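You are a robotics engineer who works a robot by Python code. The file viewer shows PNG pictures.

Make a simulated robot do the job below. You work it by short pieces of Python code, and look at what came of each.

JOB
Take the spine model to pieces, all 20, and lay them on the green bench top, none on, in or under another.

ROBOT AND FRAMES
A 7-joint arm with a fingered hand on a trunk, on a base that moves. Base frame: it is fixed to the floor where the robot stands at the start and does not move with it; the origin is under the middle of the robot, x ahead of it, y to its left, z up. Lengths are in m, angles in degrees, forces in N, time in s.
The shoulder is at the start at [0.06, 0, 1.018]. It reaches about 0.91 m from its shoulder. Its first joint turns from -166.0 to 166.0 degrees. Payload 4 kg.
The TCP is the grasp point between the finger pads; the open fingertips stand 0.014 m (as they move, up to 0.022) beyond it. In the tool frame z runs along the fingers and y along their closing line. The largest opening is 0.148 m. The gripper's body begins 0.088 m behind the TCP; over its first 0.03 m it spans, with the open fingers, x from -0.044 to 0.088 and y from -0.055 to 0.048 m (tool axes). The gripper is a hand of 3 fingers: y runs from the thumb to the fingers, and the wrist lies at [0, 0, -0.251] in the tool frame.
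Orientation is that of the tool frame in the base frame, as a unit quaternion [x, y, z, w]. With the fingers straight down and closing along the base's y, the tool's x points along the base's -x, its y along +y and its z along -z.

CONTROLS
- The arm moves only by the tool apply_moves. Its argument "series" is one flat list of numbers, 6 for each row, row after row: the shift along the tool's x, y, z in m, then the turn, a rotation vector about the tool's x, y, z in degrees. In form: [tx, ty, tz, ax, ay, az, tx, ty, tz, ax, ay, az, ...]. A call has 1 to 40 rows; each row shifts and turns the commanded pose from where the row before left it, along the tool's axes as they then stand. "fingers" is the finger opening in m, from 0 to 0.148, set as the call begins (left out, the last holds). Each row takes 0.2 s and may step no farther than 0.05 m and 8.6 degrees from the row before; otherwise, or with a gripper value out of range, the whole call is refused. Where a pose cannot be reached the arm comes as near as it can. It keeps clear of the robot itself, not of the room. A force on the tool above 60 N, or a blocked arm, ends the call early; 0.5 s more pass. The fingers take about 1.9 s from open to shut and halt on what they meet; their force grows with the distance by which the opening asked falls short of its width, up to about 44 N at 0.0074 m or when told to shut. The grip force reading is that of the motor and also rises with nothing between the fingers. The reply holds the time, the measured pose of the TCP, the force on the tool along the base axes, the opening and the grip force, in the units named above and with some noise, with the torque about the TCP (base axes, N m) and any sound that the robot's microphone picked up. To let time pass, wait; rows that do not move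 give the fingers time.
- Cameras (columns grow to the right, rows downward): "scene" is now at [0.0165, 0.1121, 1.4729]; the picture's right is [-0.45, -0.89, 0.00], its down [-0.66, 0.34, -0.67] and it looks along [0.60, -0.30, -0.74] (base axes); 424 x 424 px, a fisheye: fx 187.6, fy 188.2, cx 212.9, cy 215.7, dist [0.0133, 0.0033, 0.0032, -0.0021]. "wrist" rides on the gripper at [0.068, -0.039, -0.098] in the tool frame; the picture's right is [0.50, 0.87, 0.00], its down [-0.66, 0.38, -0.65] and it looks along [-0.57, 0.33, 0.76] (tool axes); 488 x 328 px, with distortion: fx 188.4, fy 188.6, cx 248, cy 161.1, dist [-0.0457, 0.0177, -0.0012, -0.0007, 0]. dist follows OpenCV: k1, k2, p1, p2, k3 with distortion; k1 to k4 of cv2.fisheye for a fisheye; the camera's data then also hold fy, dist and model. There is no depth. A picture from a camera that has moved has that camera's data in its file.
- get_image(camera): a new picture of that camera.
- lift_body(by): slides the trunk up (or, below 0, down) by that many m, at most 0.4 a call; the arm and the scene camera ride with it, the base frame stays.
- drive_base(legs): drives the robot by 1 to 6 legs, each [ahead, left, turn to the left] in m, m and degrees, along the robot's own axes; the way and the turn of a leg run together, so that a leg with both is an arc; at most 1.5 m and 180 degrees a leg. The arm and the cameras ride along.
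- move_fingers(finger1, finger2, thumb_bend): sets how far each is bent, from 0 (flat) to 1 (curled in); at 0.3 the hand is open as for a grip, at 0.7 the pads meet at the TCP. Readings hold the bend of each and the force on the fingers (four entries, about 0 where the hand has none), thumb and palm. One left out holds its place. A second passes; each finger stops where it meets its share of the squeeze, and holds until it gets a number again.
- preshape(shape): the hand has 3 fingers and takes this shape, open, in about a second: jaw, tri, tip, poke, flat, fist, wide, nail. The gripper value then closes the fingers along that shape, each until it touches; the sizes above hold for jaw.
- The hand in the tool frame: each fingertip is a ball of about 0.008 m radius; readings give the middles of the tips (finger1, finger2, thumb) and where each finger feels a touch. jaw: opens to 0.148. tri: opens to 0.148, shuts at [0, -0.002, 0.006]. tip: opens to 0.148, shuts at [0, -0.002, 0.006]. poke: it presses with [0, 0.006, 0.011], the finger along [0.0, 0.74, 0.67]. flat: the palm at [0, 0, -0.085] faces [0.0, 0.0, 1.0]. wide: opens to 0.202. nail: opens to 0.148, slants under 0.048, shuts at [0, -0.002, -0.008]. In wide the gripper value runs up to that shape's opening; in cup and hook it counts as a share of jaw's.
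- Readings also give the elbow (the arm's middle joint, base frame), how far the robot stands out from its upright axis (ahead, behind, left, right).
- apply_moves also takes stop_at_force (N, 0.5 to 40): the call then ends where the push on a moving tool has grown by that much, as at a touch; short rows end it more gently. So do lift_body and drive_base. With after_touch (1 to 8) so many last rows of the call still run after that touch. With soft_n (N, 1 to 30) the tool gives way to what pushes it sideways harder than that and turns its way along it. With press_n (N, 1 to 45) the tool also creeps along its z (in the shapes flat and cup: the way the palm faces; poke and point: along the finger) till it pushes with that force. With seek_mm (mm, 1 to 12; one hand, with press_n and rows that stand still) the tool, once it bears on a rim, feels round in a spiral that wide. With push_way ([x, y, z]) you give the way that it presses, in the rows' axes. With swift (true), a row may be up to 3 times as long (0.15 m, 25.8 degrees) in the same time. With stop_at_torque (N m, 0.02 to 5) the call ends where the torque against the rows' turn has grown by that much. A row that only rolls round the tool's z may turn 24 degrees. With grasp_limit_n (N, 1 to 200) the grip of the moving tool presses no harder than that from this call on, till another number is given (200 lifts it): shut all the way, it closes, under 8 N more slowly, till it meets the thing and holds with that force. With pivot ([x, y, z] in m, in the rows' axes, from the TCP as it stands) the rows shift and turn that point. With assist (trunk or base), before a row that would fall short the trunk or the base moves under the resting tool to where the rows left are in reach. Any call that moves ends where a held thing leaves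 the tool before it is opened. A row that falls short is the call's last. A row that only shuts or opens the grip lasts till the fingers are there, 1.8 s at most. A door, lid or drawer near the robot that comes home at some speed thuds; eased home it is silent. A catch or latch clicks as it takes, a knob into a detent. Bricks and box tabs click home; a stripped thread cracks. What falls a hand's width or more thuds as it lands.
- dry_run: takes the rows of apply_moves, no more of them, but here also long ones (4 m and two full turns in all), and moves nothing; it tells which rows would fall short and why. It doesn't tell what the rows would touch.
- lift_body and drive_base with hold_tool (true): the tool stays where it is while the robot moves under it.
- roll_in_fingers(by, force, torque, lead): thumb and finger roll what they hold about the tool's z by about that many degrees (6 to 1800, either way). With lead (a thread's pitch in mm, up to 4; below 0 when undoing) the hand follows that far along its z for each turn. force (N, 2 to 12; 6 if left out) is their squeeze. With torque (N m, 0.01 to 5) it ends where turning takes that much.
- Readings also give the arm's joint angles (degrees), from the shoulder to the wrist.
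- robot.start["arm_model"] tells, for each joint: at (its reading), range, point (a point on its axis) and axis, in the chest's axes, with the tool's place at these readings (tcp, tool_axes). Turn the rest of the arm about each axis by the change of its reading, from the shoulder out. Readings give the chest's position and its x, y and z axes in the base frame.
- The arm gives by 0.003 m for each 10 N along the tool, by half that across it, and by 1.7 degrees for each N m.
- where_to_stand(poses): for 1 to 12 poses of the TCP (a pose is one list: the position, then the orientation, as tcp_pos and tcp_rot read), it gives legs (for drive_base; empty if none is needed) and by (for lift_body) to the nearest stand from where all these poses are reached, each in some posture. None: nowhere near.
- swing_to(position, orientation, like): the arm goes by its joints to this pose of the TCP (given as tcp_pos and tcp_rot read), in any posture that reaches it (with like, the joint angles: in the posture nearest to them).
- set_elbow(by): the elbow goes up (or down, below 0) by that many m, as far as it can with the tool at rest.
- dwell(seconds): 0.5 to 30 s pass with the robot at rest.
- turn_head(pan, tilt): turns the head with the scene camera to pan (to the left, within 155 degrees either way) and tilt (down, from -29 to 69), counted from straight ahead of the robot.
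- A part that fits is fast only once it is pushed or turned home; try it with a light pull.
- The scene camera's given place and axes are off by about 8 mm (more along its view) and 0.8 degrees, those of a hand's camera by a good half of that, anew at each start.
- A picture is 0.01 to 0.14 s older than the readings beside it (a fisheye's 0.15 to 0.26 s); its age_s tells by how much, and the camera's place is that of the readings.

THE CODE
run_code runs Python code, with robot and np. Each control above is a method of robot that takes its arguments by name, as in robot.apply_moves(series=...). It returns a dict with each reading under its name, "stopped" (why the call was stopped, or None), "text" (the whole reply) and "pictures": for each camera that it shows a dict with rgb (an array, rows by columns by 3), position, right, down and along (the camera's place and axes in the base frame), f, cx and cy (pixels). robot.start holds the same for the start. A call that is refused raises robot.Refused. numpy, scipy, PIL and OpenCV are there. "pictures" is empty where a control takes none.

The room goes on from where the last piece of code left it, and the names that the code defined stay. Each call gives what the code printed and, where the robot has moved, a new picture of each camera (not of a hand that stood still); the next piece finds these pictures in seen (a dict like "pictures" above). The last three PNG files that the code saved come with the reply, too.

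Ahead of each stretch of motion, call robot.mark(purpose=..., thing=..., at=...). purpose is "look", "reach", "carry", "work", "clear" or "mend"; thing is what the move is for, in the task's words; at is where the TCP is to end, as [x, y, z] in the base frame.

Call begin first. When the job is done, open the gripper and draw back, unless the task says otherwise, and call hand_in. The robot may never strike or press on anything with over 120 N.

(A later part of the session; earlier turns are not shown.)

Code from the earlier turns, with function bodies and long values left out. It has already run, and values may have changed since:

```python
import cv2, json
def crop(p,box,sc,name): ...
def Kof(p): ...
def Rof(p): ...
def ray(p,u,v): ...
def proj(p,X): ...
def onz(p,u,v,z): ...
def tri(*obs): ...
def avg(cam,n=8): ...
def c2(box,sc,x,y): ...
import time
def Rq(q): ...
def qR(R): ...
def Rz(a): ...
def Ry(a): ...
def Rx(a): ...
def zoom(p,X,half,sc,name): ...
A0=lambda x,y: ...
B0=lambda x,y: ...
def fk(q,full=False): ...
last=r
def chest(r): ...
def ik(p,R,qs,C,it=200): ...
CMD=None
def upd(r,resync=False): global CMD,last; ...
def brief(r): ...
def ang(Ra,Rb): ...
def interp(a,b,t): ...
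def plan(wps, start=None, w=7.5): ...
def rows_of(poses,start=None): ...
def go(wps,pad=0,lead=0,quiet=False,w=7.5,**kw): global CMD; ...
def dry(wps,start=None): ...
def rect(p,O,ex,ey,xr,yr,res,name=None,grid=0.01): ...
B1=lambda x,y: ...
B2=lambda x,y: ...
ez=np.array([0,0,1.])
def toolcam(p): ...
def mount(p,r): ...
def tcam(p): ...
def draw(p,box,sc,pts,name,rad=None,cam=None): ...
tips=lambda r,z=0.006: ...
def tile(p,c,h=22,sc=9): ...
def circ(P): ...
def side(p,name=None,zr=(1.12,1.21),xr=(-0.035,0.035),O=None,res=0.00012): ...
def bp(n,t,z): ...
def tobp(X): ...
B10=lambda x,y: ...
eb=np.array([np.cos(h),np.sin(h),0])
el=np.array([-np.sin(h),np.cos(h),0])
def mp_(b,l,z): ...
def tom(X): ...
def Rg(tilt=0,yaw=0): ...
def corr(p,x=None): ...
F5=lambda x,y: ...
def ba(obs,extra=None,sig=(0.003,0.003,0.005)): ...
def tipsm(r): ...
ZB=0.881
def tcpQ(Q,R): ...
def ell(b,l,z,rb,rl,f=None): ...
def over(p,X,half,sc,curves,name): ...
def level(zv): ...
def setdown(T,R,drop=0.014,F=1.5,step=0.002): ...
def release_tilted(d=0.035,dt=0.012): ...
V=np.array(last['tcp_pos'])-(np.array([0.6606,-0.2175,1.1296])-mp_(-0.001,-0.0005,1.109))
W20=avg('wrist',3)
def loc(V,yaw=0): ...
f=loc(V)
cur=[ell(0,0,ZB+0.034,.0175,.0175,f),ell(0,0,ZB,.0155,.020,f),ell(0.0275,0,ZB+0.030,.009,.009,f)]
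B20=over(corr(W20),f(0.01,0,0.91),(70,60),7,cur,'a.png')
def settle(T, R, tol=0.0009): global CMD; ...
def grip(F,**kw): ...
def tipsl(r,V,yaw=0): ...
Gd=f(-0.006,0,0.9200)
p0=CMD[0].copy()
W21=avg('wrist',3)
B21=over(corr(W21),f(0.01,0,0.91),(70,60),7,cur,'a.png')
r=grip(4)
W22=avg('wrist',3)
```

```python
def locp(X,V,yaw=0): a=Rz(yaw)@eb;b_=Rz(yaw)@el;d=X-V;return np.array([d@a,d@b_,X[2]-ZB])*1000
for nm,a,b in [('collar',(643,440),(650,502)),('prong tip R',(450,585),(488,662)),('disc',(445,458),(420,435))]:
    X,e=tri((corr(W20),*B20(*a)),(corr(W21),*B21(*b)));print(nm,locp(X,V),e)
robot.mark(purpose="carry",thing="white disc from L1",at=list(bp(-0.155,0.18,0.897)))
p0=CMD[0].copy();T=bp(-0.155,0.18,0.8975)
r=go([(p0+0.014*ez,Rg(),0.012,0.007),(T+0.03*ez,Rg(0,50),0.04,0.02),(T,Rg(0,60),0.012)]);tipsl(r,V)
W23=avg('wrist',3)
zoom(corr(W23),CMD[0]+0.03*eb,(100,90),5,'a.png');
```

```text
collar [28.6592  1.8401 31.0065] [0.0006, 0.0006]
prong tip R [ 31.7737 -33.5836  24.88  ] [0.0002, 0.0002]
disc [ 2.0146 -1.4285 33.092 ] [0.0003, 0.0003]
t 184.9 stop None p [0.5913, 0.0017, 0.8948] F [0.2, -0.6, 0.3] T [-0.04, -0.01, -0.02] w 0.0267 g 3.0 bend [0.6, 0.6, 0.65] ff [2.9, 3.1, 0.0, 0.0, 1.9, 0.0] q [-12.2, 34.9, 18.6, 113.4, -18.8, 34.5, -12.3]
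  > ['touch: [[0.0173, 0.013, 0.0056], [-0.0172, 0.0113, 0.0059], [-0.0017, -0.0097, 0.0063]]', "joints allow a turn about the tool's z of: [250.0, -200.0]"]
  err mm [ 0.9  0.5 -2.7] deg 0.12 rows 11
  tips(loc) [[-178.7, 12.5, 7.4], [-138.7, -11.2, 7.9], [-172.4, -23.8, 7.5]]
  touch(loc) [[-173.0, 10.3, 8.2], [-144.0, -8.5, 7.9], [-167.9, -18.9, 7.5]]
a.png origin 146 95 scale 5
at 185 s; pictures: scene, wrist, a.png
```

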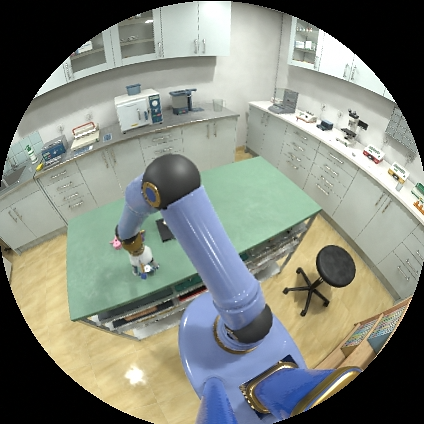

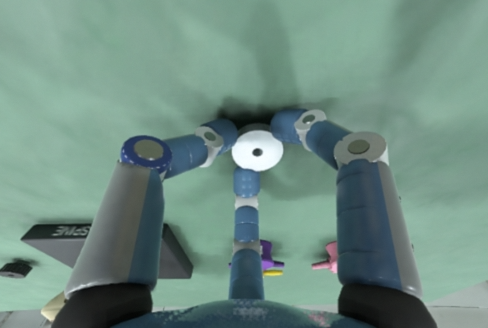

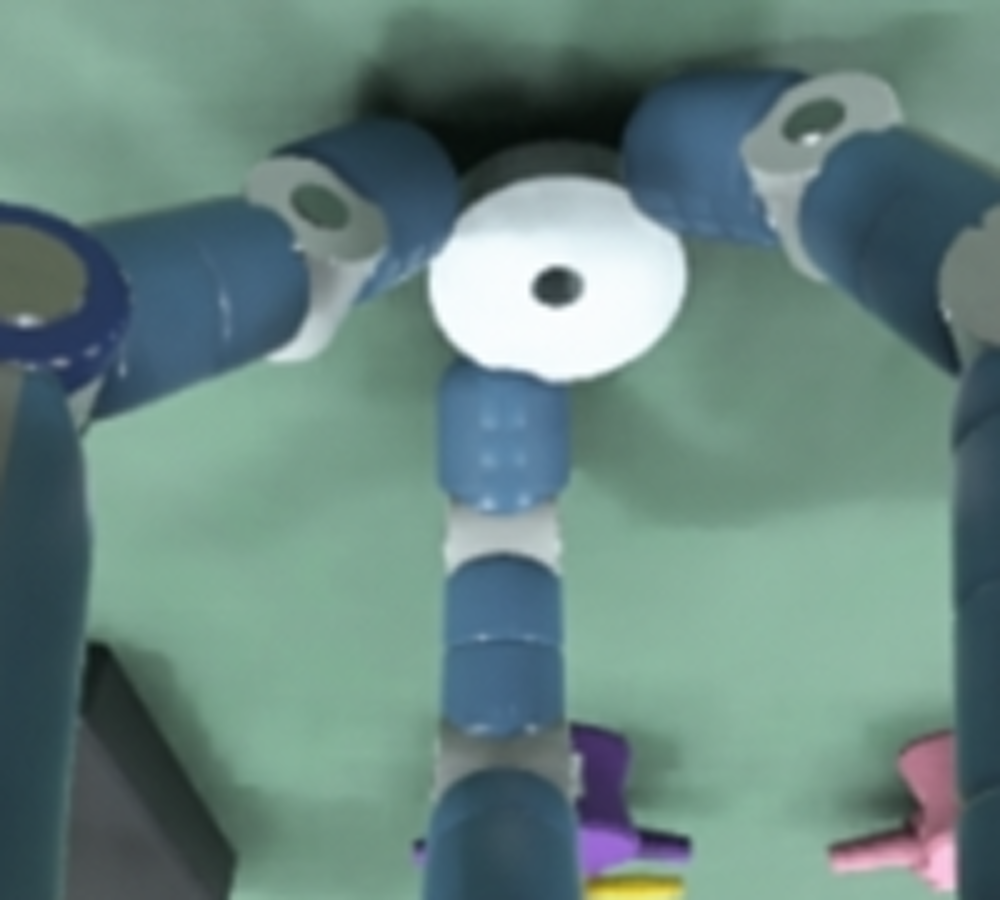

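```python
d=robot.dry_run(series=[0]*6);print(d)
import re
def drytips(row):
    t=robot.dry_run(series=[float(a) for a in row])['text'];return np.array(json.loads(re.search(r'\(base frame\): (\[\[.*\]\])',t).group(1)))
def getcmd(n=6):
    rng=np.random.default_rng(1);R=CMD[1];acc=[]
    for k in range(n):
        s=(np.array([(k+.5)/n-.5]*3))*0.001
        acc.append(drytips(list(R.T@s)+[0,0,0])-s)
    return np.mean(acc,0)
t0=time.time();tp=getcmd();print(time.time()-t0)
ft=np.array(last['fingertips'])
print('cmd from dry',(tp-ft@CMD[1].T).mean(0),'mine',CMD[0],'measured',last['tcp_pos'])
```

```text
{'stopped': None, 'text': 'every row is in reach\nfingertips at the last pose, as now bent (base frame): [[0.587, 0.028, 0.89], [0.613, -0.01, 0.89], [0.577, -0.007, 0.89]]', 'every row is in reach': '', 'fingertips at the last pose, as now bent (base frame)': [[0.587, 0.028, 0.89], [0.613, -0.01, 0.89], [0.577, -0.007, 0.89]], 'pictures': {}}
0.41408443450927734
cmd from dry [0.5906 0.0022 0.8966] mine [0.5904 0.0012 0.8975] measured [0.5913, 0.0017, 0.8948]
at 185 s; pictures: scene, wrist
```

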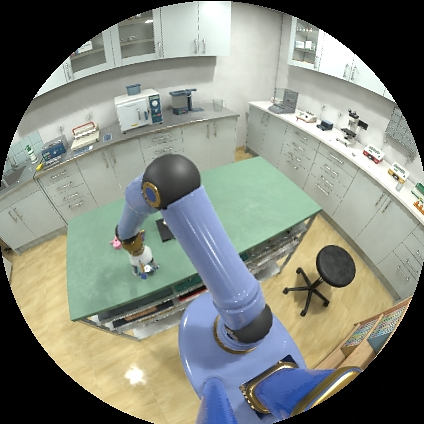

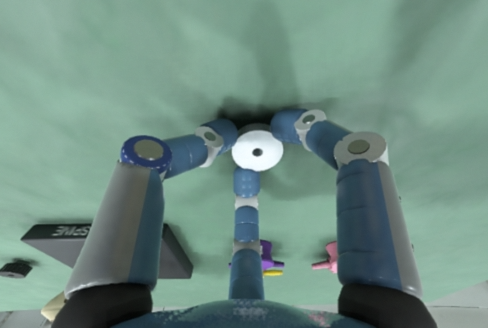

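```python
def sync(full=False,R=None):
    global CMD
    R=CMD[1] if R is None else R
    CMD=(CMD[0],R)
    if full:
        cols=[]
        for ax in range(3):
            acc=[]
            for L in [0.1003,0.1106,0.1209,0.1302,0.1405,0.1508]:
                s=np.zeros(6);s[ax]=L;acc.append((drytips(s)-drytips(-s)).mean(0)/(2*L))
            cols.append(np.mean(acc,0))
        U,_,Vt=np.linalg.svd(np.array(cols).T);Rn=U@Vt;print('orientation fix deg',ang(R,Rn));R=Rn;CMD=(CMD[0],R)
    tp=getcmd(5);ft=np.array(last['fingertips']);CMD=((tp-ft@R.T).mean(0),R)
def go(wps,pad=0,lead=0,quiet=False,w=7.5,**kw):
    global CMD,last
    poses=[CMD]*lead+plan(wps,w=w);poses+=[poses[-1]]*pad
    for i in range(0,len(poses),40):
        ch=poses[i:i+40];r=robot.apply_moves(series=rows_of(ch),**kw);CMD=ch[-1];last=r
        if r['stopped']:
            if ang(ch[0][1],ch[-1][1])<0.6: sync()
            else: CMD=(np.array(r['tcp_pos']),Rq(r['tcp_rot']));sync(True)
            break
    if not quiet:
        brief(r);print('  err mm',((np.array(r['tcp_pos'])-CMD[0])*1000).round(1),'deg',round(ang(Rq(r['tcp_rot']),CMD[1]),2),'rows',len(poses))
    return r
sync(True);print(CMD[0])
def letgo(w):
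    r=upd(robot.apply_moves(series=[0]*6,fingers=w));return r
robot.mark(purpose="clear",thing="white disc from L1",at=list(CMD[0]+0.02*ez))
r=letgo(0.052);brief(r)
Gn=f(0.029,0.0005,0.9185)
robot.mark(purpose="reach",thing="yellow nerve on L1",at=list(Gn))
p0=CMD[0].copy();Rn=Rg(0,60)
r=go([(p0+0.03*ez,Rn,0.02,0.015),(Gn+0.035*ez,Rn,0.04,0.015),(Gn+0.018*ez,Rn,0.015)],pad=1);tipsl(r,V)
W24=avg('wrist',3)
B24=over(corr(W24),f(0.025,0,0.91),(70,60),7,[ell(0.029,0,0.912,.0095,.0095,f)],'a.png')
```

```text
orientation fix deg 0.2622495376848426
[0.5906 0.0022 0.8966]
t 186.2 stop None p [0.5912, 0.0018, 0.895] F [0.7, 0.4, -0.1] T [0.0, 0.02, 0.01] w 0.0511 g 0.2 bend [0.55, 0.55, 0.56] ff [0.0, 0.1, 0.0, 0.0, 0.0, 0.1] q [-12.3, 34.9, 18.5, 113.5, -18.8, 34.5, -12.3]
  > ['mean force: [0.05, -0.11, -0.18]', "joints allow a turn about the tool's z of: [250.0, -200.0]"]
t 188.2 stop None p [0.7702, -0.0718, 0.9353] F [0.6, 0.8, -0.5] T [-0.02, 0.0, 0.02] w 0.0505 g 0.0 bend [0.56, 0.56, 0.56] ff [0.0, 0.0, 0.1, 0.0, 0.1, 0.0] q [-9.0, 56.3, 18.7, 62.1, -17.2, 64.2, -28.2]
  > ["joints allow a turn about the tool's z of: [230.0, -160.0]"]
  err mm [-0.2  0.7 -1.2] deg 0.17 rows 9
  tips(loc) [[11.8, 29.9, 48.1], [62.8, 0.4, 48.1], [11.1, -29.1, 47.7]]
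a.png origin 177 67 scale 7
at 188 s; pictures: scene, wrist, a.png
```

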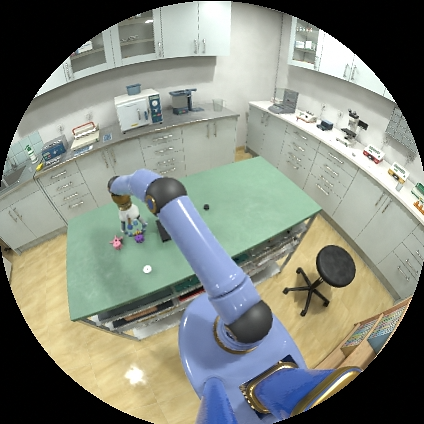

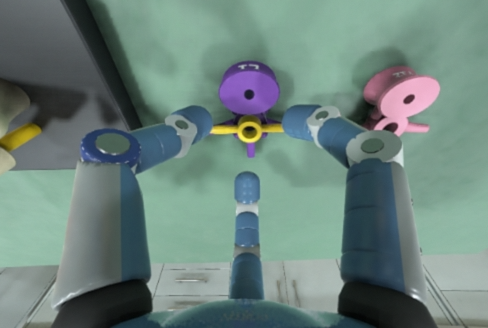

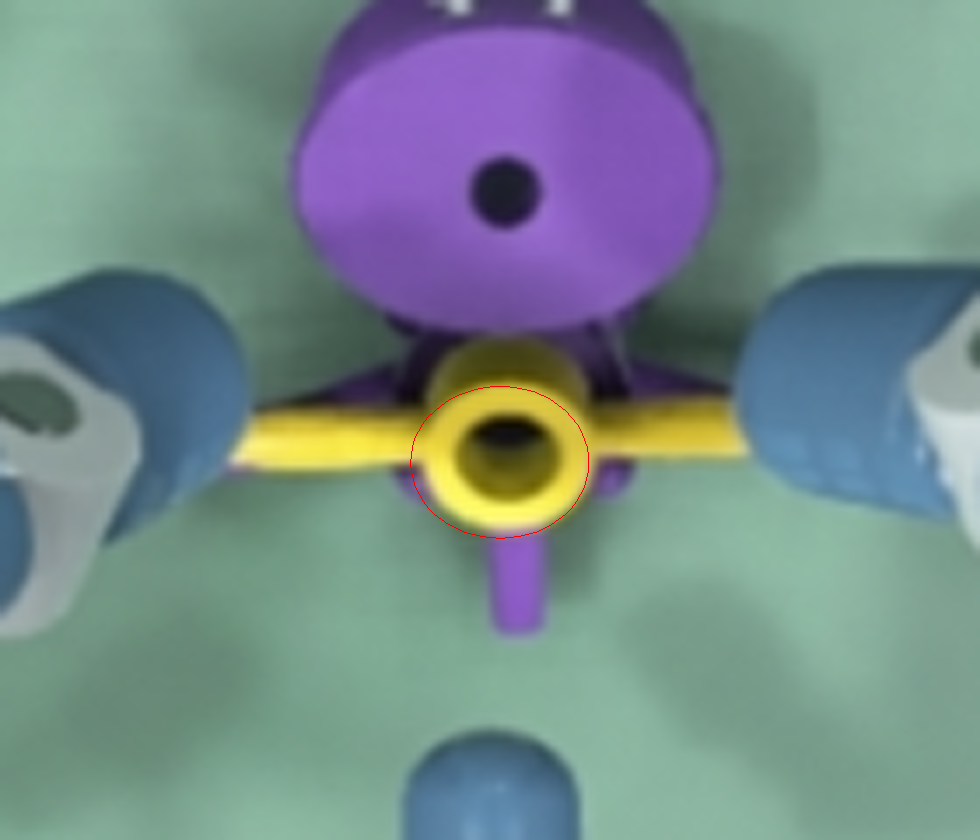

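```python
Gn=f(0.0292,0.0007,ZB+0.031+0.0062)
e=np.array(last['tcp_pos'])-CMD[0]
r=go([(Gn-0.6*e,Rn,0.008)],fingers=0.04);tipsl(r,V)
r=grip(3.5);tipsl(r,V)
W25=avg('wrist',3)
B25=over(corr(W25),f(0.025,0,0.91),(70,60),7,[],'a.png')
```

```text
t 189.3 stop None p [0.7692, -0.0728, 0.918] F [0.1, -0.2, -1.1] T [0.0, 0.01, -0.02] w 0.0399 g 0.1 bend [0.59, 0.59, 0.59] ff [0.0, 0.0, 0.0, 0.0, 0.0, 0.0] q [-9.1, 57.5, 18.4, 62.7, -17.5, 62.3, -28.1]
  > ["joints allow a turn about the tool's z of: [230.0, -160.0]"]
  err mm [-1.5 -0.  -0.9] deg 0.17 rows 4
  tips(loc) [[13.9, 24.2, 31.1], [56.9, -1.4, 30.5], [14.2, -23.8, 31.3]]
t 191.0 stop None p [0.7695, -0.0741, 0.9196] F [0.0, 0.2, 0.8] T [0.05, -0.02, 0.02] w 0.0122 g 3.9 bend [0.65, 0.67, 0.67] ff [3.4, 3.5, 0.1, 0.0, 2.7, 0.0] q [-9.1, 57.5, 18.4, 62.7, -17.5, 62.3, -28.1]
  > ['mean force: [0.11, -0.27, 0.64]', 'touch: [[0.0107, 0.0065, 0.0083], [-0.0072, 0.0058, 0.0081], [0.0006, -0.0081, 0.0077]]', "joints allow a turn about the tool's z of: [230.0, -160.0]"]
  tips(loc) [[19.8, 13.5, 32.8], [42.9, -1.1, 32.6], [22.1, -12.6, 32.5]]
  touch(loc) [[22.9, 9.6, 30.3], [38.1, 0.1, 30.5], [24.4, -8.1, 30.9]]
a.png origin 178 77 scale 7
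at 191 s; pictures: scene, wrist, a.png
```

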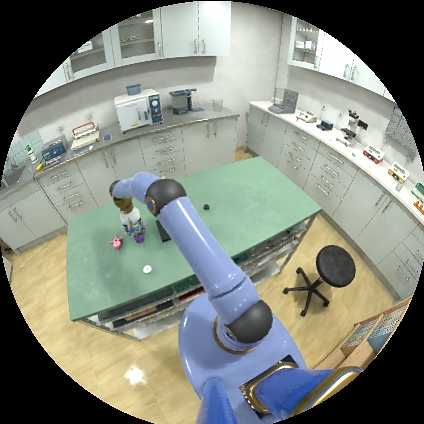

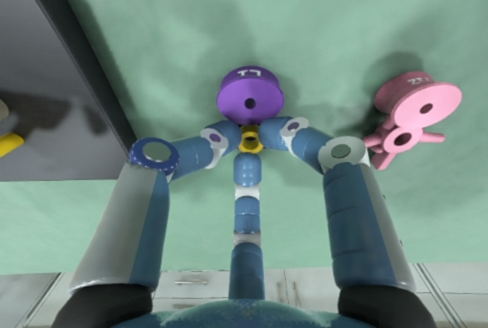

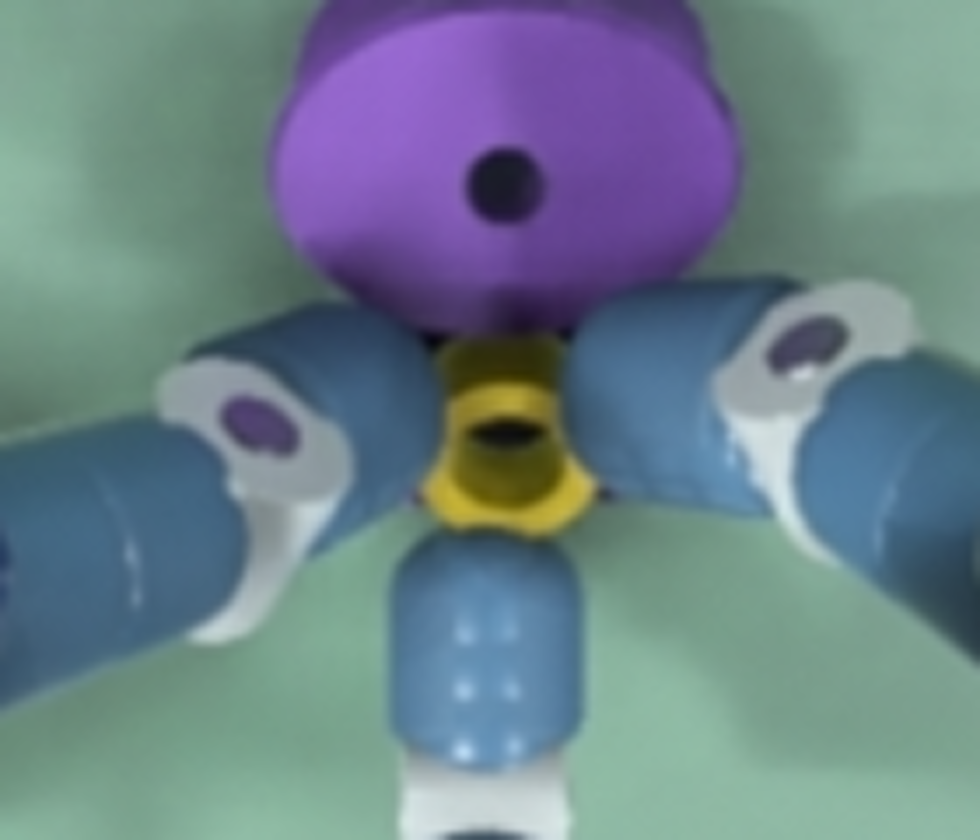

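```python
T=bp(-0.085,0.18,0.9035)
robot.mark(purpose="carry",thing="yellow nerve from L1",at=list(T))
p0=CMD[0].copy()
r=go([(p0+0.024*ez,Rn,0.010,0.008),(T+0.038*ez,Rn,0.035,0.015),(T,Rn,0.012)]);tipsl(r,V)
W26=avg('wrist',3)
zoom(corr(W26),CMD[0]+0.02*eb,(100,90),5,'a.png');
```

```text
t 192.1 stop stopped in row 4: the held thing left the tool; the commanded pose is now the measured one p [0.7694, -0.0736, 0.9309] F [0.4, -0.9, -0.4] T [0.01, -0.04, -0.02] w 0.0011 g 0.1 bend [0.68, 0.7, 0.7] ff [0.0, 0.0, 0.1, 0.0, 0.0, 0.0] q [-9.0, 56.4, 18.5, 62.5, -17.2, 63.5, -28.2]
  > ["joints allow a turn about the tool's z of: [230.0, -160.0]", 'stopped in row 4: the held thing left the tool; the commanded pose is now the measured one']
  err mm [-0.6 -0.3 -0.1] deg 0.17 rows 10
  tips(loc) [[22.7, 8.9, 43.5], [37.1, -0.3, 44.2], [24.4, -7.5, 44.5]]
a.png origin 150 84 scale 5
at 192 s; pictures: scene, wrist, a.png
```

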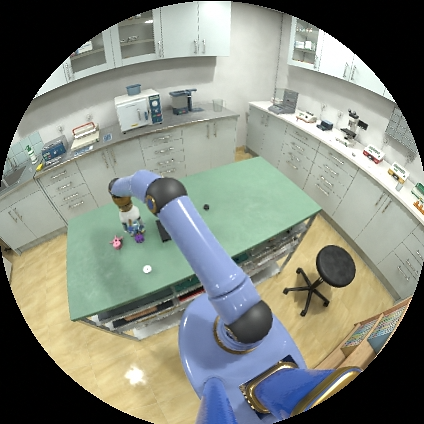

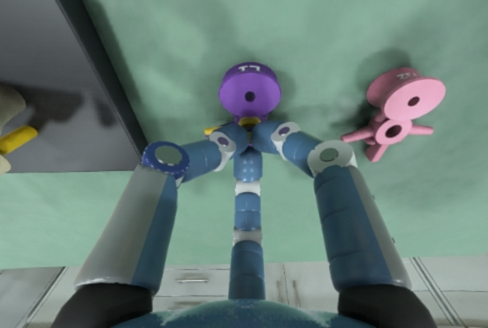

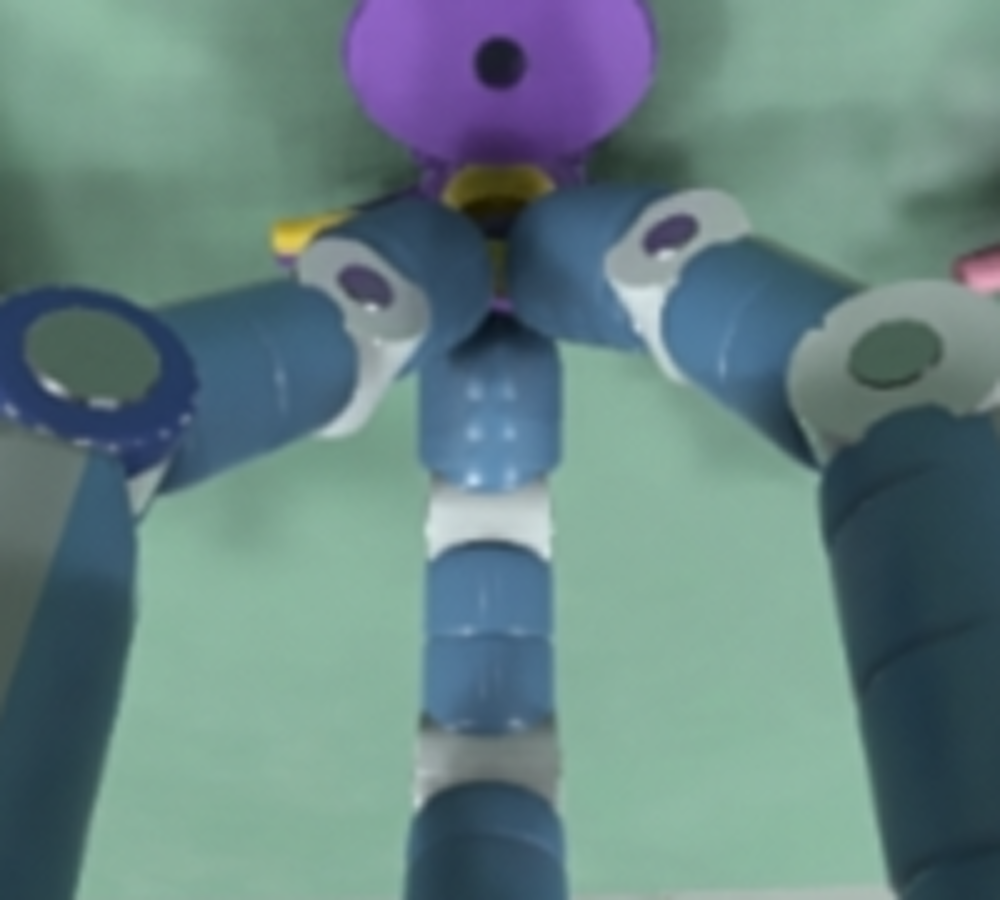

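```python
sync(True)
Gn=f(0.0322,0.0007,ZB+0.0268+0.0062)
robot.mark(purpose="mend",thing="yellow nerve on L1",at=list(Gn))
r=go([(Gn+0.013*ez,Rn,0.005)],fingers=0.048,pad=2);tipsl(r,V)
W27=avg('wrist',3)
B27=over(corr(W27),f(0.025,0,0.91),(70,60),7,[ell(0.0283,0.0009,0.9117,.009,.009,f),ell(0.0015,0,0.9063,.0153,.0205,f)],'a.png')
```

```text
orientation fix deg 0.13978954893105253
t 193.2 stop None p [0.7729, -0.0714, 0.927] F [-0.1, -0.1, 0.4] T [0.01, -0.01, 0.01] w 0.0477 g 0.1 bend [0.57, 0.57, 0.57] ff [0.1, 0.0, 0.0, 0.1, 0.0, 0.0] q [-9.2, 57.4, 18.4, 61.3, -17.3, 63.7, -28.4]
  > ['mean force: [-0.16, 0.28, -0.05]', "joints allow a turn about the tool's z of: [230.0, -160.0]"]
  err mm [-0.4  2.3  0. ] deg 0.17 rows 4
  tips(loc) [[15.5, 30.0, 40.2], [62.8, 2.9, 39.8], [15.4, -25.1, 40.3]]
a.png origin 177 68 scale 7
at 193 s; pictures: scene, wrist, a.png
```

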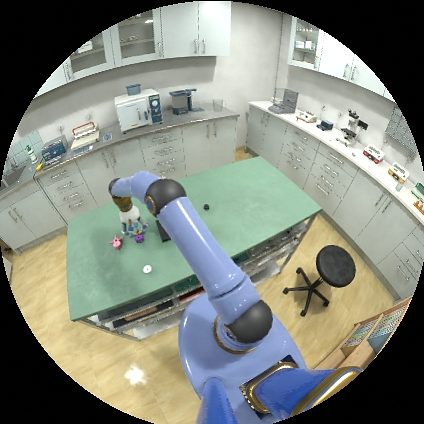

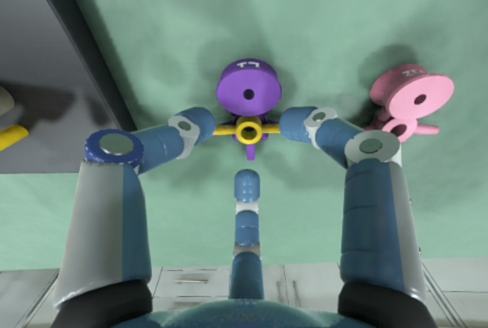

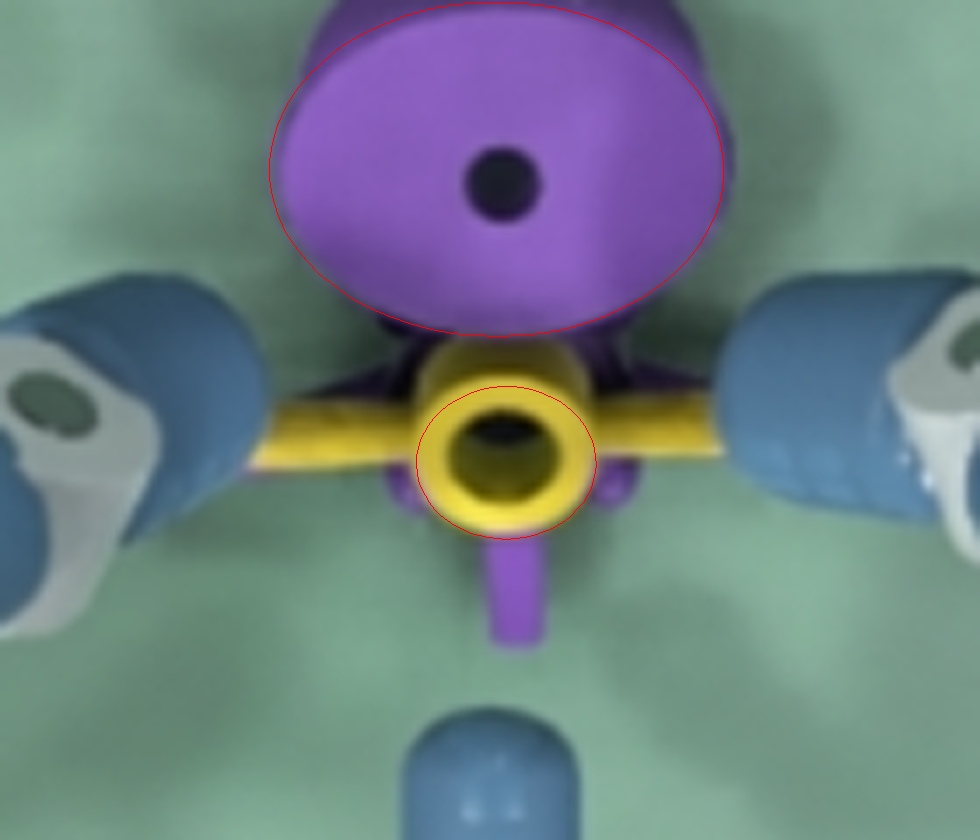

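```python
e=np.array(last['tcp_pos'])-CMD[0]
r=go([(Gn-0.5*e,Rn,0.007)],pad=1);tipsl(r,V)
r=grip(3.5);tipsl(r,V)
W28=avg('wrist',3)
B28=over(corr(W28),f(0.025,0,0.91),(70,60),7,[],'a.png')
```

```text
t 194.2 stop None p [0.7732, -0.075, 0.913] F [0.8, -0.7, -1.1] T [0.0, 0.0, -0.01] w 0.048 g 0.0 bend [0.57, 0.57, 0.57] ff [0.0, 0.0, 0.1, 0.1, 0.0, 0.0] q [-9.2, 58.6, 18.1, 61.4, -17.5, 62.3, -28.4]
  > ["joints allow a turn about the tool's z of: [230.0, -160.0]"]
  err mm [-0.4 -0.2 -1. ] deg 0.17 rows 4
  tips(loc) [[17.3, 26.9, 26.2], [64.6, -0.2, 25.8], [17.3, -28.2, 26.3]]
t 195.1 stop None p [0.7731, -0.0749, 0.9132] F [-0.4, -0.4, -0.9] T [0.01, 0.0, 0.01] w 0.0287 g 0.1 bend [0.62, 0.62, 0.63] ff [0.1, 0.0, 0.1, 0.0, 0.0, 0.0] q [-9.2, 58.6, 18.1, 61.5, -17.5, 62.3, -28.4]
  > ['mean force: [0.03, -0.22, 0.11]', "joints allow a turn about the tool's z of: [230.0, -160.0]"]
  tips(loc) [[21.2, 19.6, 25.7], [55.6, -1.6, 26.2], [22.0, -18.8, 26.9]]
a.png origin 181 78 scale 7
at 195 s; pictures: scene, wrist, a.png
```

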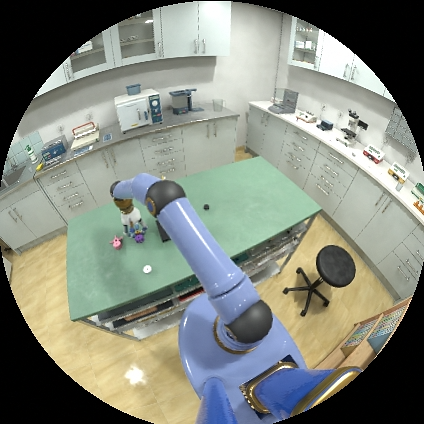

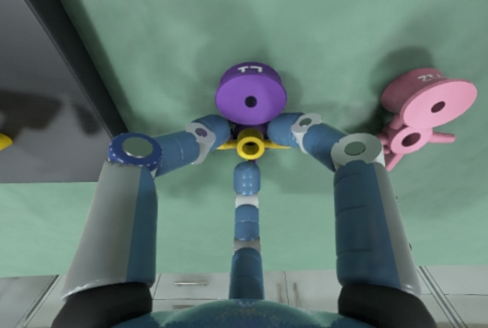

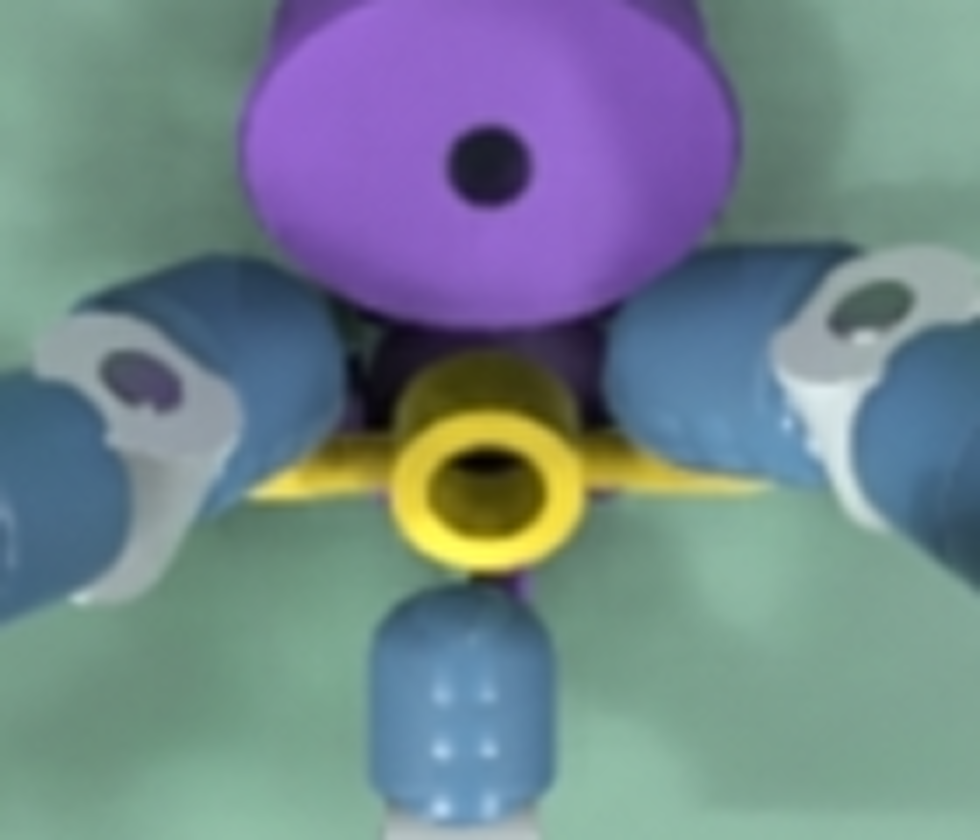

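```python
r=upd(robot.apply_moves(series=[0]*18));brief(r);tipsl(r,V)
W28=avg('wrist',3)
B28=over(corr(W28),f(0.025,0,0.91),(70,60),7,[],'a.png')
```

```text
t 196.2 stop None p [0.7735, -0.0751, 0.9137] F [0.2, 0.4, 2.0] T [0.0, -0.01, 0.0] w 0.0126 g 3.9 bend [0.65, 0.65, 0.68] ff [4.4, 4.1, 0.0, 0.1, 3.8, 0.0] q [-9.2, 58.6, 18.2, 61.4, -17.5, 62.4, -28.4]
  > ['mean force: [-0.01, 0.34, 0.97]', 'touch: [[0.0103, 0.0066, 0.0086], [-0.0089, 0.0064, 0.0055], [-0.0014, -0.0085, 0.0096]]', "joints allow a turn about the tool's z of: [230.0, -160.0]"]
  tips(loc) [[23.7, 13.5, 27.0], [48.5, -0.8, 26.3], [26.9, -11.5, 27.4]]
  touch(loc) [[27.3, 10.3, 24.1], [43.9, 0.6, 27.2], [29.9, -8.6, 23.1]]
a.png origin 181 78 scale 7
at 196 s; pictures: scene, wrist, a.png
```

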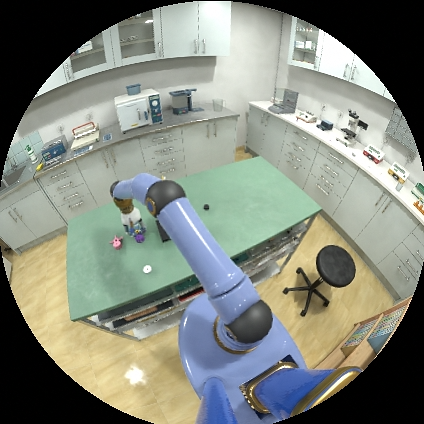

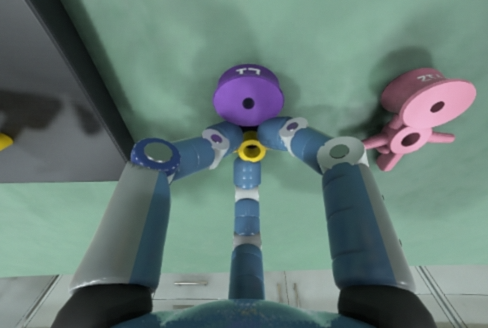

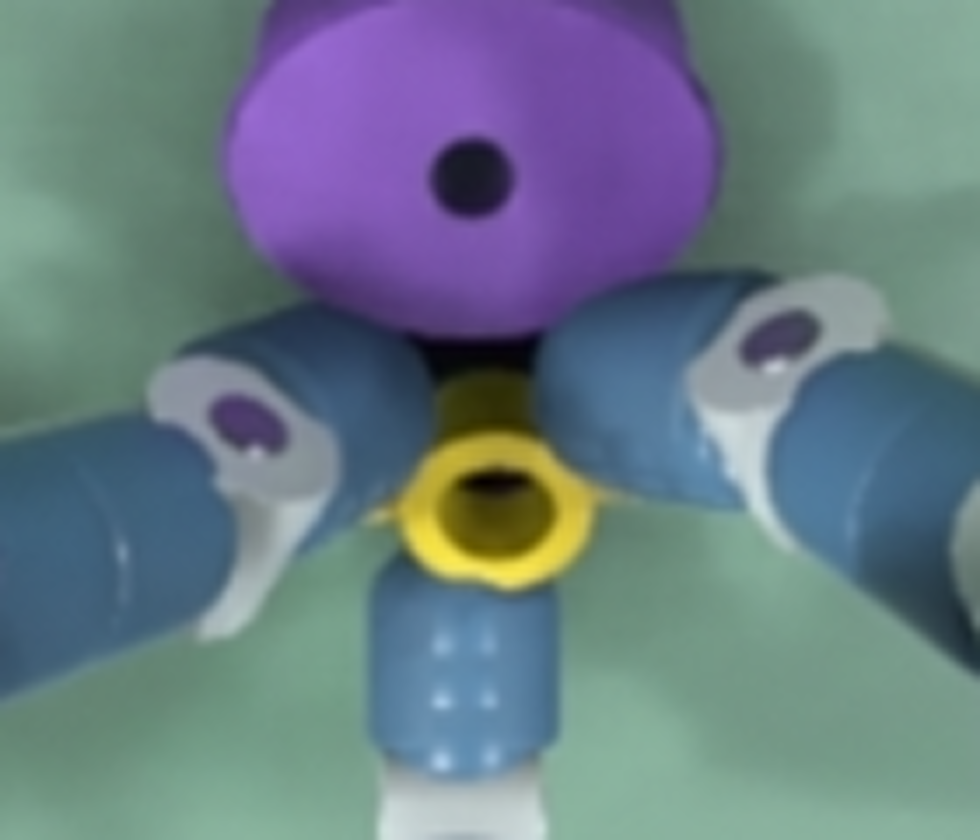

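```python
T=bp(-0.082,0.18,0.8975)
robot.mark(purpose="carry",thing="yellow nerve from L1",at=list(T))
p0=CMD[0].copy()
r=go([(p0+0.030*ez,Rn,0.012,0.008),(T+0.045*ez,Rn,0.035,0.015),(T,Rn,0.013)]);tipsl(r,V)
W29=avg('wrist',3)
zoom(corr(W29),CMD[0]+0.02*eb,(100,90),5,'a.png');
```

```text
t 198.7 stop None p [0.6583, -0.0233, 0.8981] F [0.5, -0.7, -0.8] T [-0.02, 0.0, -0.02] w 0.0127 g 3.1 bend [0.66, 0.65, 0.68] ff [3.7, 4.4, 0.1, 0.0, 2.5, 0.0] q [-10.5, 42.3, 17.6, 98.0, -17.6, 42.4, -18.7]
  > ['touch: [[0.0087, 0.0071, 0.006], [-0.008, 0.0059, 0.006], [-0.0004, -0.0059, 0.0062]]', "joints allow a turn about the tool's z of: [250.0, -180.0]"]
  err mm [-0.3  1.7  0.6] deg 0.17 rows 10
  tips(loc) [[-101.6, 10.4, 11.8], [-77.8, -3.6, 10.7], [-99.4, -14.3, 11.8]]
  touch(loc) [[-97.3, 7.1, 11.1], [-83.4, -2.3, 11.1], [-95.9, -8.7, 10.9]]
a.png origin 148 86 scale 5
at 199 s; pictures: scene, wrist, a.png
```

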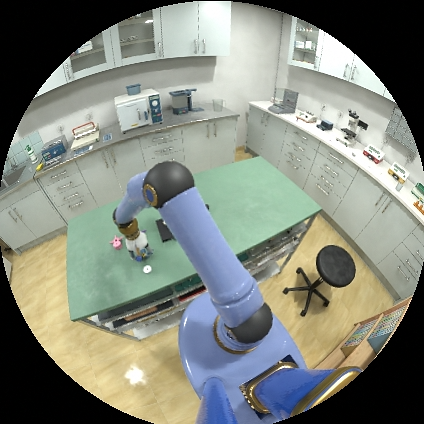

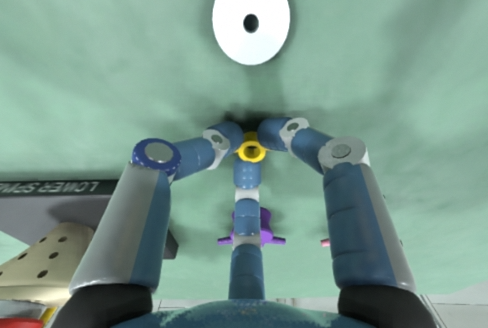

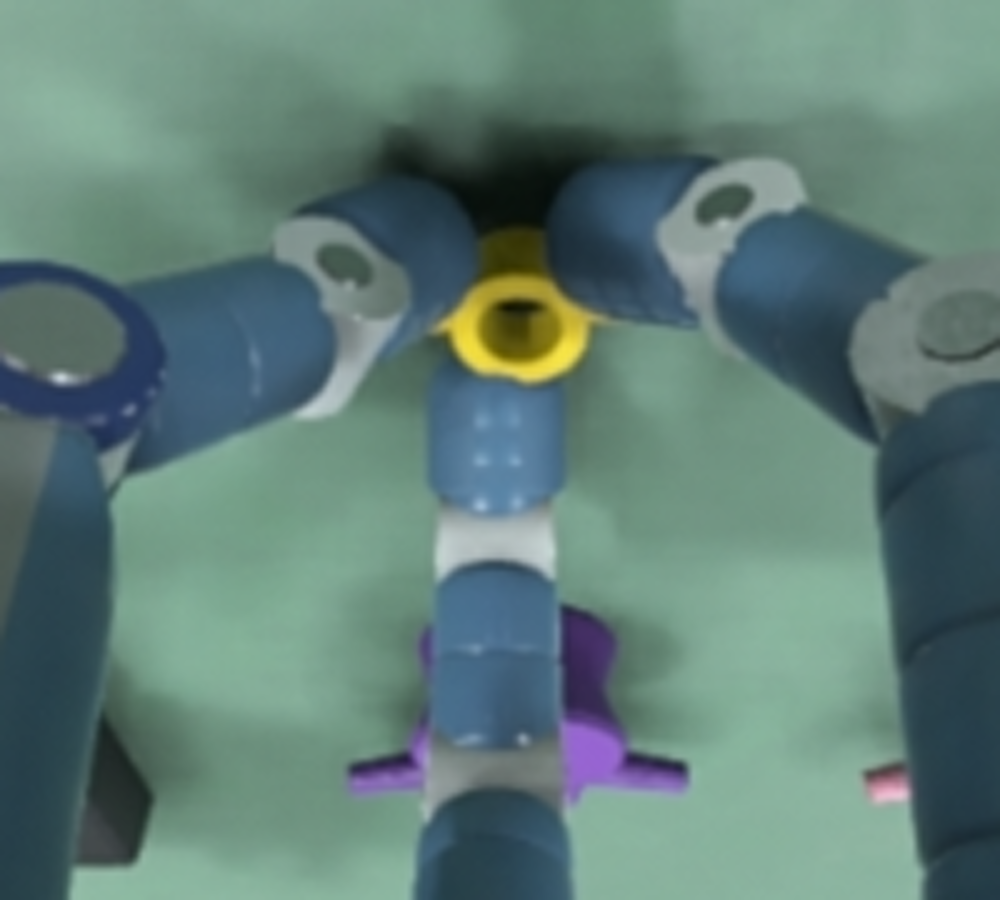

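```python
r=go([(CMD[0]-0.0028*ez,Rn,0.003)],quiet=True)
robot.mark(purpose="clear",thing="yellow nerve from L1",at=list(CMD[0]+0.03*ez))
r=letgo(0.046);brief(r)
ZV={'L1':1.109,'L2':1.0736,'L3':1.0382,'L4':1.0028,'L5':0.9674}
R2=Rg(27)
def reach_vert(k,name,side,R=R2,bq=-0.0115,dz=0.0150,w=0.066):
    G=tcpQ(mp_(bq,-0.0005,ZV[k]+dz),R)
    robot.mark(purpose="reach",thing=name,at=list(G))
    p0=CMD[0].copy()
    wp=[(p0+[0,0,0.045],CMD[1],0.03,0.02),(G-0.085*eb+side*0.06*el+0.03*ez,Rg(25),0.048,0.05),(G-0.05*eb+0.022*ez,R,0.035,0.022),(G,R,0.016)]
    dry(wp)
    r=go(wp,fingers=w,pad=1,w=8.2);tipsm(r);return G
G=reach_vert('L2','blue vertebra L2',1)
W30=avg('wrist',3);B30=over(corr(W30),mp_(0.01,0,ZV['L2']+0.03),(80,80),6,level(ZV['L2']-0.001),'a.png')
S30=avg('scene',2);zoom(S30,bp(-0.03,0.12,0.95),(70,70),7,'b.png');
```

```text
t 201.4 stop None p [0.659, -0.0238, 0.8956] F [-0.3, 0.3, 1.5] T [-0.02, 0.01, -0.04] w 0.0436 g 0.0 bend [0.59, 0.59, 0.58] ff [1.0, 0.9, 0.0, 0.0, 0.0, 0.0] q [-10.5, 42.6, 17.5, 97.8, -17.7, 42.2, -18.7]
  > ['mean force: [-0.07, 0.02, 2.1]', 'touch: [[0.0255, 0.012, 0.0154], [-0.0235, 0.0145, 0.015], -]', "joints allow a turn about the tool's z of: [250.0, -180.0]"]
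16 every row is in reach
fingertips at the last pose, as now bent (base frame): [[0.681, -0.201, 1.095], [0.66, -0.246, 1.095], [0.634, -0.206, 1.074]]
t 204.8 stop None p [0.6562, -0.2176, 1.0945] F [-0.1, 1.0, 0.4] T [0.02, 0.03, -0.03] w 0.066 g 0.0 bend [0.52, 0.52, 0.52] ff [0.0, 0.0, 0.0, 0.0, 0.1, 0.0] q [-0.6, 12.7, 2.9, 109.3, -7.7, 31.6, 13.5]
  > ["joints allow a turn about the tool's z of: [220.0, -230.0]"]
  err mm [-1.3 -0.9  0.6] deg 0.34 rows 16
  tips(m) [[6.1, 33.5, 1098.8], [6.7, -37.8, 1098.5], [-49.1, -1.9, 1070.9]]
a.png origin 203 82 scale 6
b.png origin 82 163 scale 7
at 205 s; pictures: scene, wrist, a.png, b.png
```

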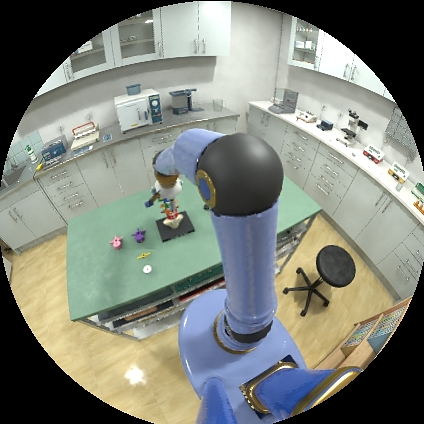

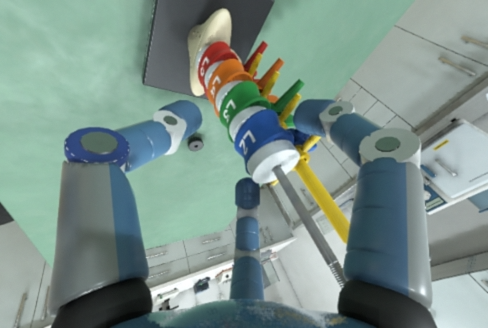

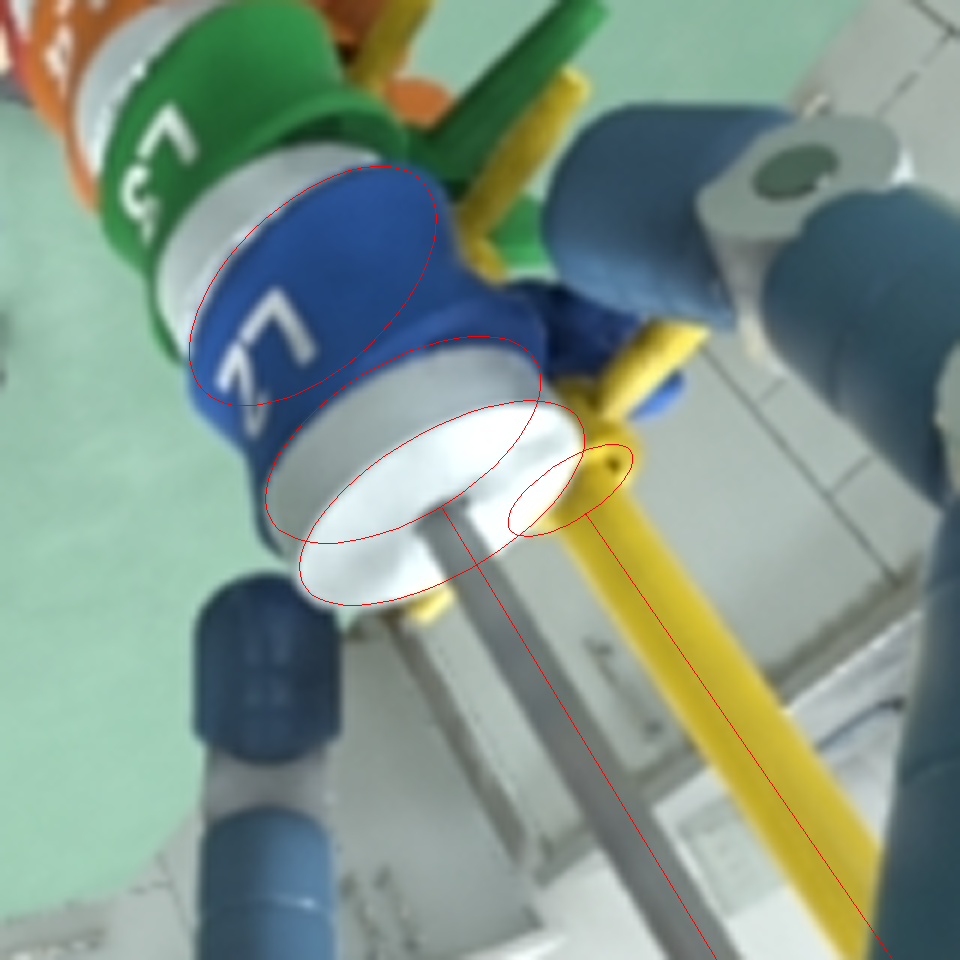

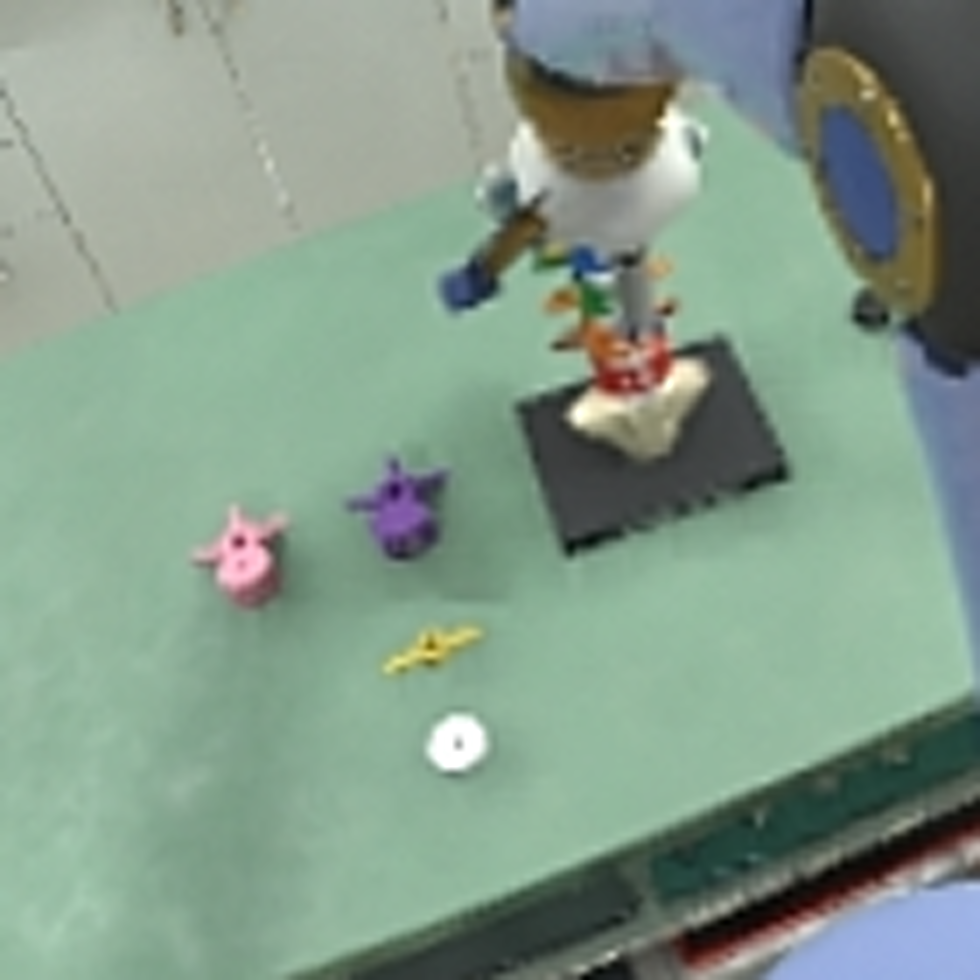

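```python
def grip(F,**kw):
    r=upd(robot.apply_moves(series=[0]*6,fingers=0.0,grasp_limit_n=F,**kw))
    for k in range(3):
        ff=r['finger forces']
        if min(ff[0],ff[1],ff[4])>0.35*F or r['gripper_width']<0.003: break
        r=upd(robot.apply_moves(series=[0]*12))
    brief(r);return r
def touchm(r):
    R=Rq(r['tcp_rot']);p=np.array(r['tcp_pos']);return np.array([tom(p+R@np.array(t)) for t in r['touch']])
def lift_vert(k,name,dest,R=R2):
    global PG
    r=grip(7);tipsm(r);t=touchm(r);h=t[:,2]-ZV[k]
    assert (h>0.006).all() and (h<0.0245).all() and abs(t[0,1]-t[1,1])>0.036,h
    PG=np.array(r['tcp_pos'])
    robot.mark(purpose="carry",thing=name,at=list(dest))
    r=go([(CMD[0]+[0,0,1.198-ZV[k]],R,0.005)],stop_at_force=6);tipsm(r);return r
r=lift_vert('L2','blue vertebra L2 with its disc and nerve',bp(-0.10,0.29,0.902))
W31=avg('wrist',3);zoom(corr(W31),CMD[0]+0.015*eb,(90,90),5,'a.png');
```

```text
t 207.5 stop None p [0.656, -0.2172, 1.0947] F [0.3, 0.1, -0.3] T [0.03, 0.03, -0.06] w 0.0267 g 7.0 bend [0.57, 0.58, 0.69] ff [4.9, 3.9, 0.0, 0.0, 3.8, 0.1] q [-0.6, 12.6, 2.9, 109.5, -7.8, 31.4, 13.5]
  > ['mean force: [-0.07, 0.26, 0.14]', 'touch: [[0.0234, 0.0147, 0.0051], [-0.0213, 0.0153, 0.0064], [-0.0001, -0.0032, 0.0084]]', "joints allow a turn about the tool's z of: [220.0, -230.0]"]
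  tips(m) [[1.0, 26.7, 1096.3], [-0.7, -28.6, 1097.2], [-20.2, -1.4, 1086.2]]
  touch(m) [[0.0, 21.8, 1096.9], [1.1, -22.9, 1095.9], [-14.4, -1.7, 1085.8]]
t 213.2 stop None p [0.6558, -0.2172, 1.2172] F [0.9, 0.5, -1.1] T [0.0, 0.03, 0.02] w 0.026 g 7.2 bend [0.57, 0.58, 0.69] ff [7.4, 6.5, 0.1, 0.0, 2.0, 0.1] q [0.0, 7.2, 3.5, 93.7, -4.9, 52.3, 10.0]
  > ['touch: [[0.0218, 0.0149, 0.005], [-0.0212, 0.0159, 0.0062], [0.0008, -0.0008, 0.007]]', "joints allow a turn about the tool's z of: [160.0, -180.0]"]
  err mm [-1.7 -0.5 -1.1] deg 0.15 rows 26
  tips(m) [[1.0, 26.2, 1219.3], [-0.2, -28.5, 1218.9], [-19.5, -2.3, 1208.9]]
  touch(m) [[-0.0, 20.1, 1219.5], [1.3, -22.9, 1218.9], [-13.1, -0.9, 1210.6]]
a.png origin 177 62 scale 5
at 213 s; pictures: scene, wrist, a.png
```

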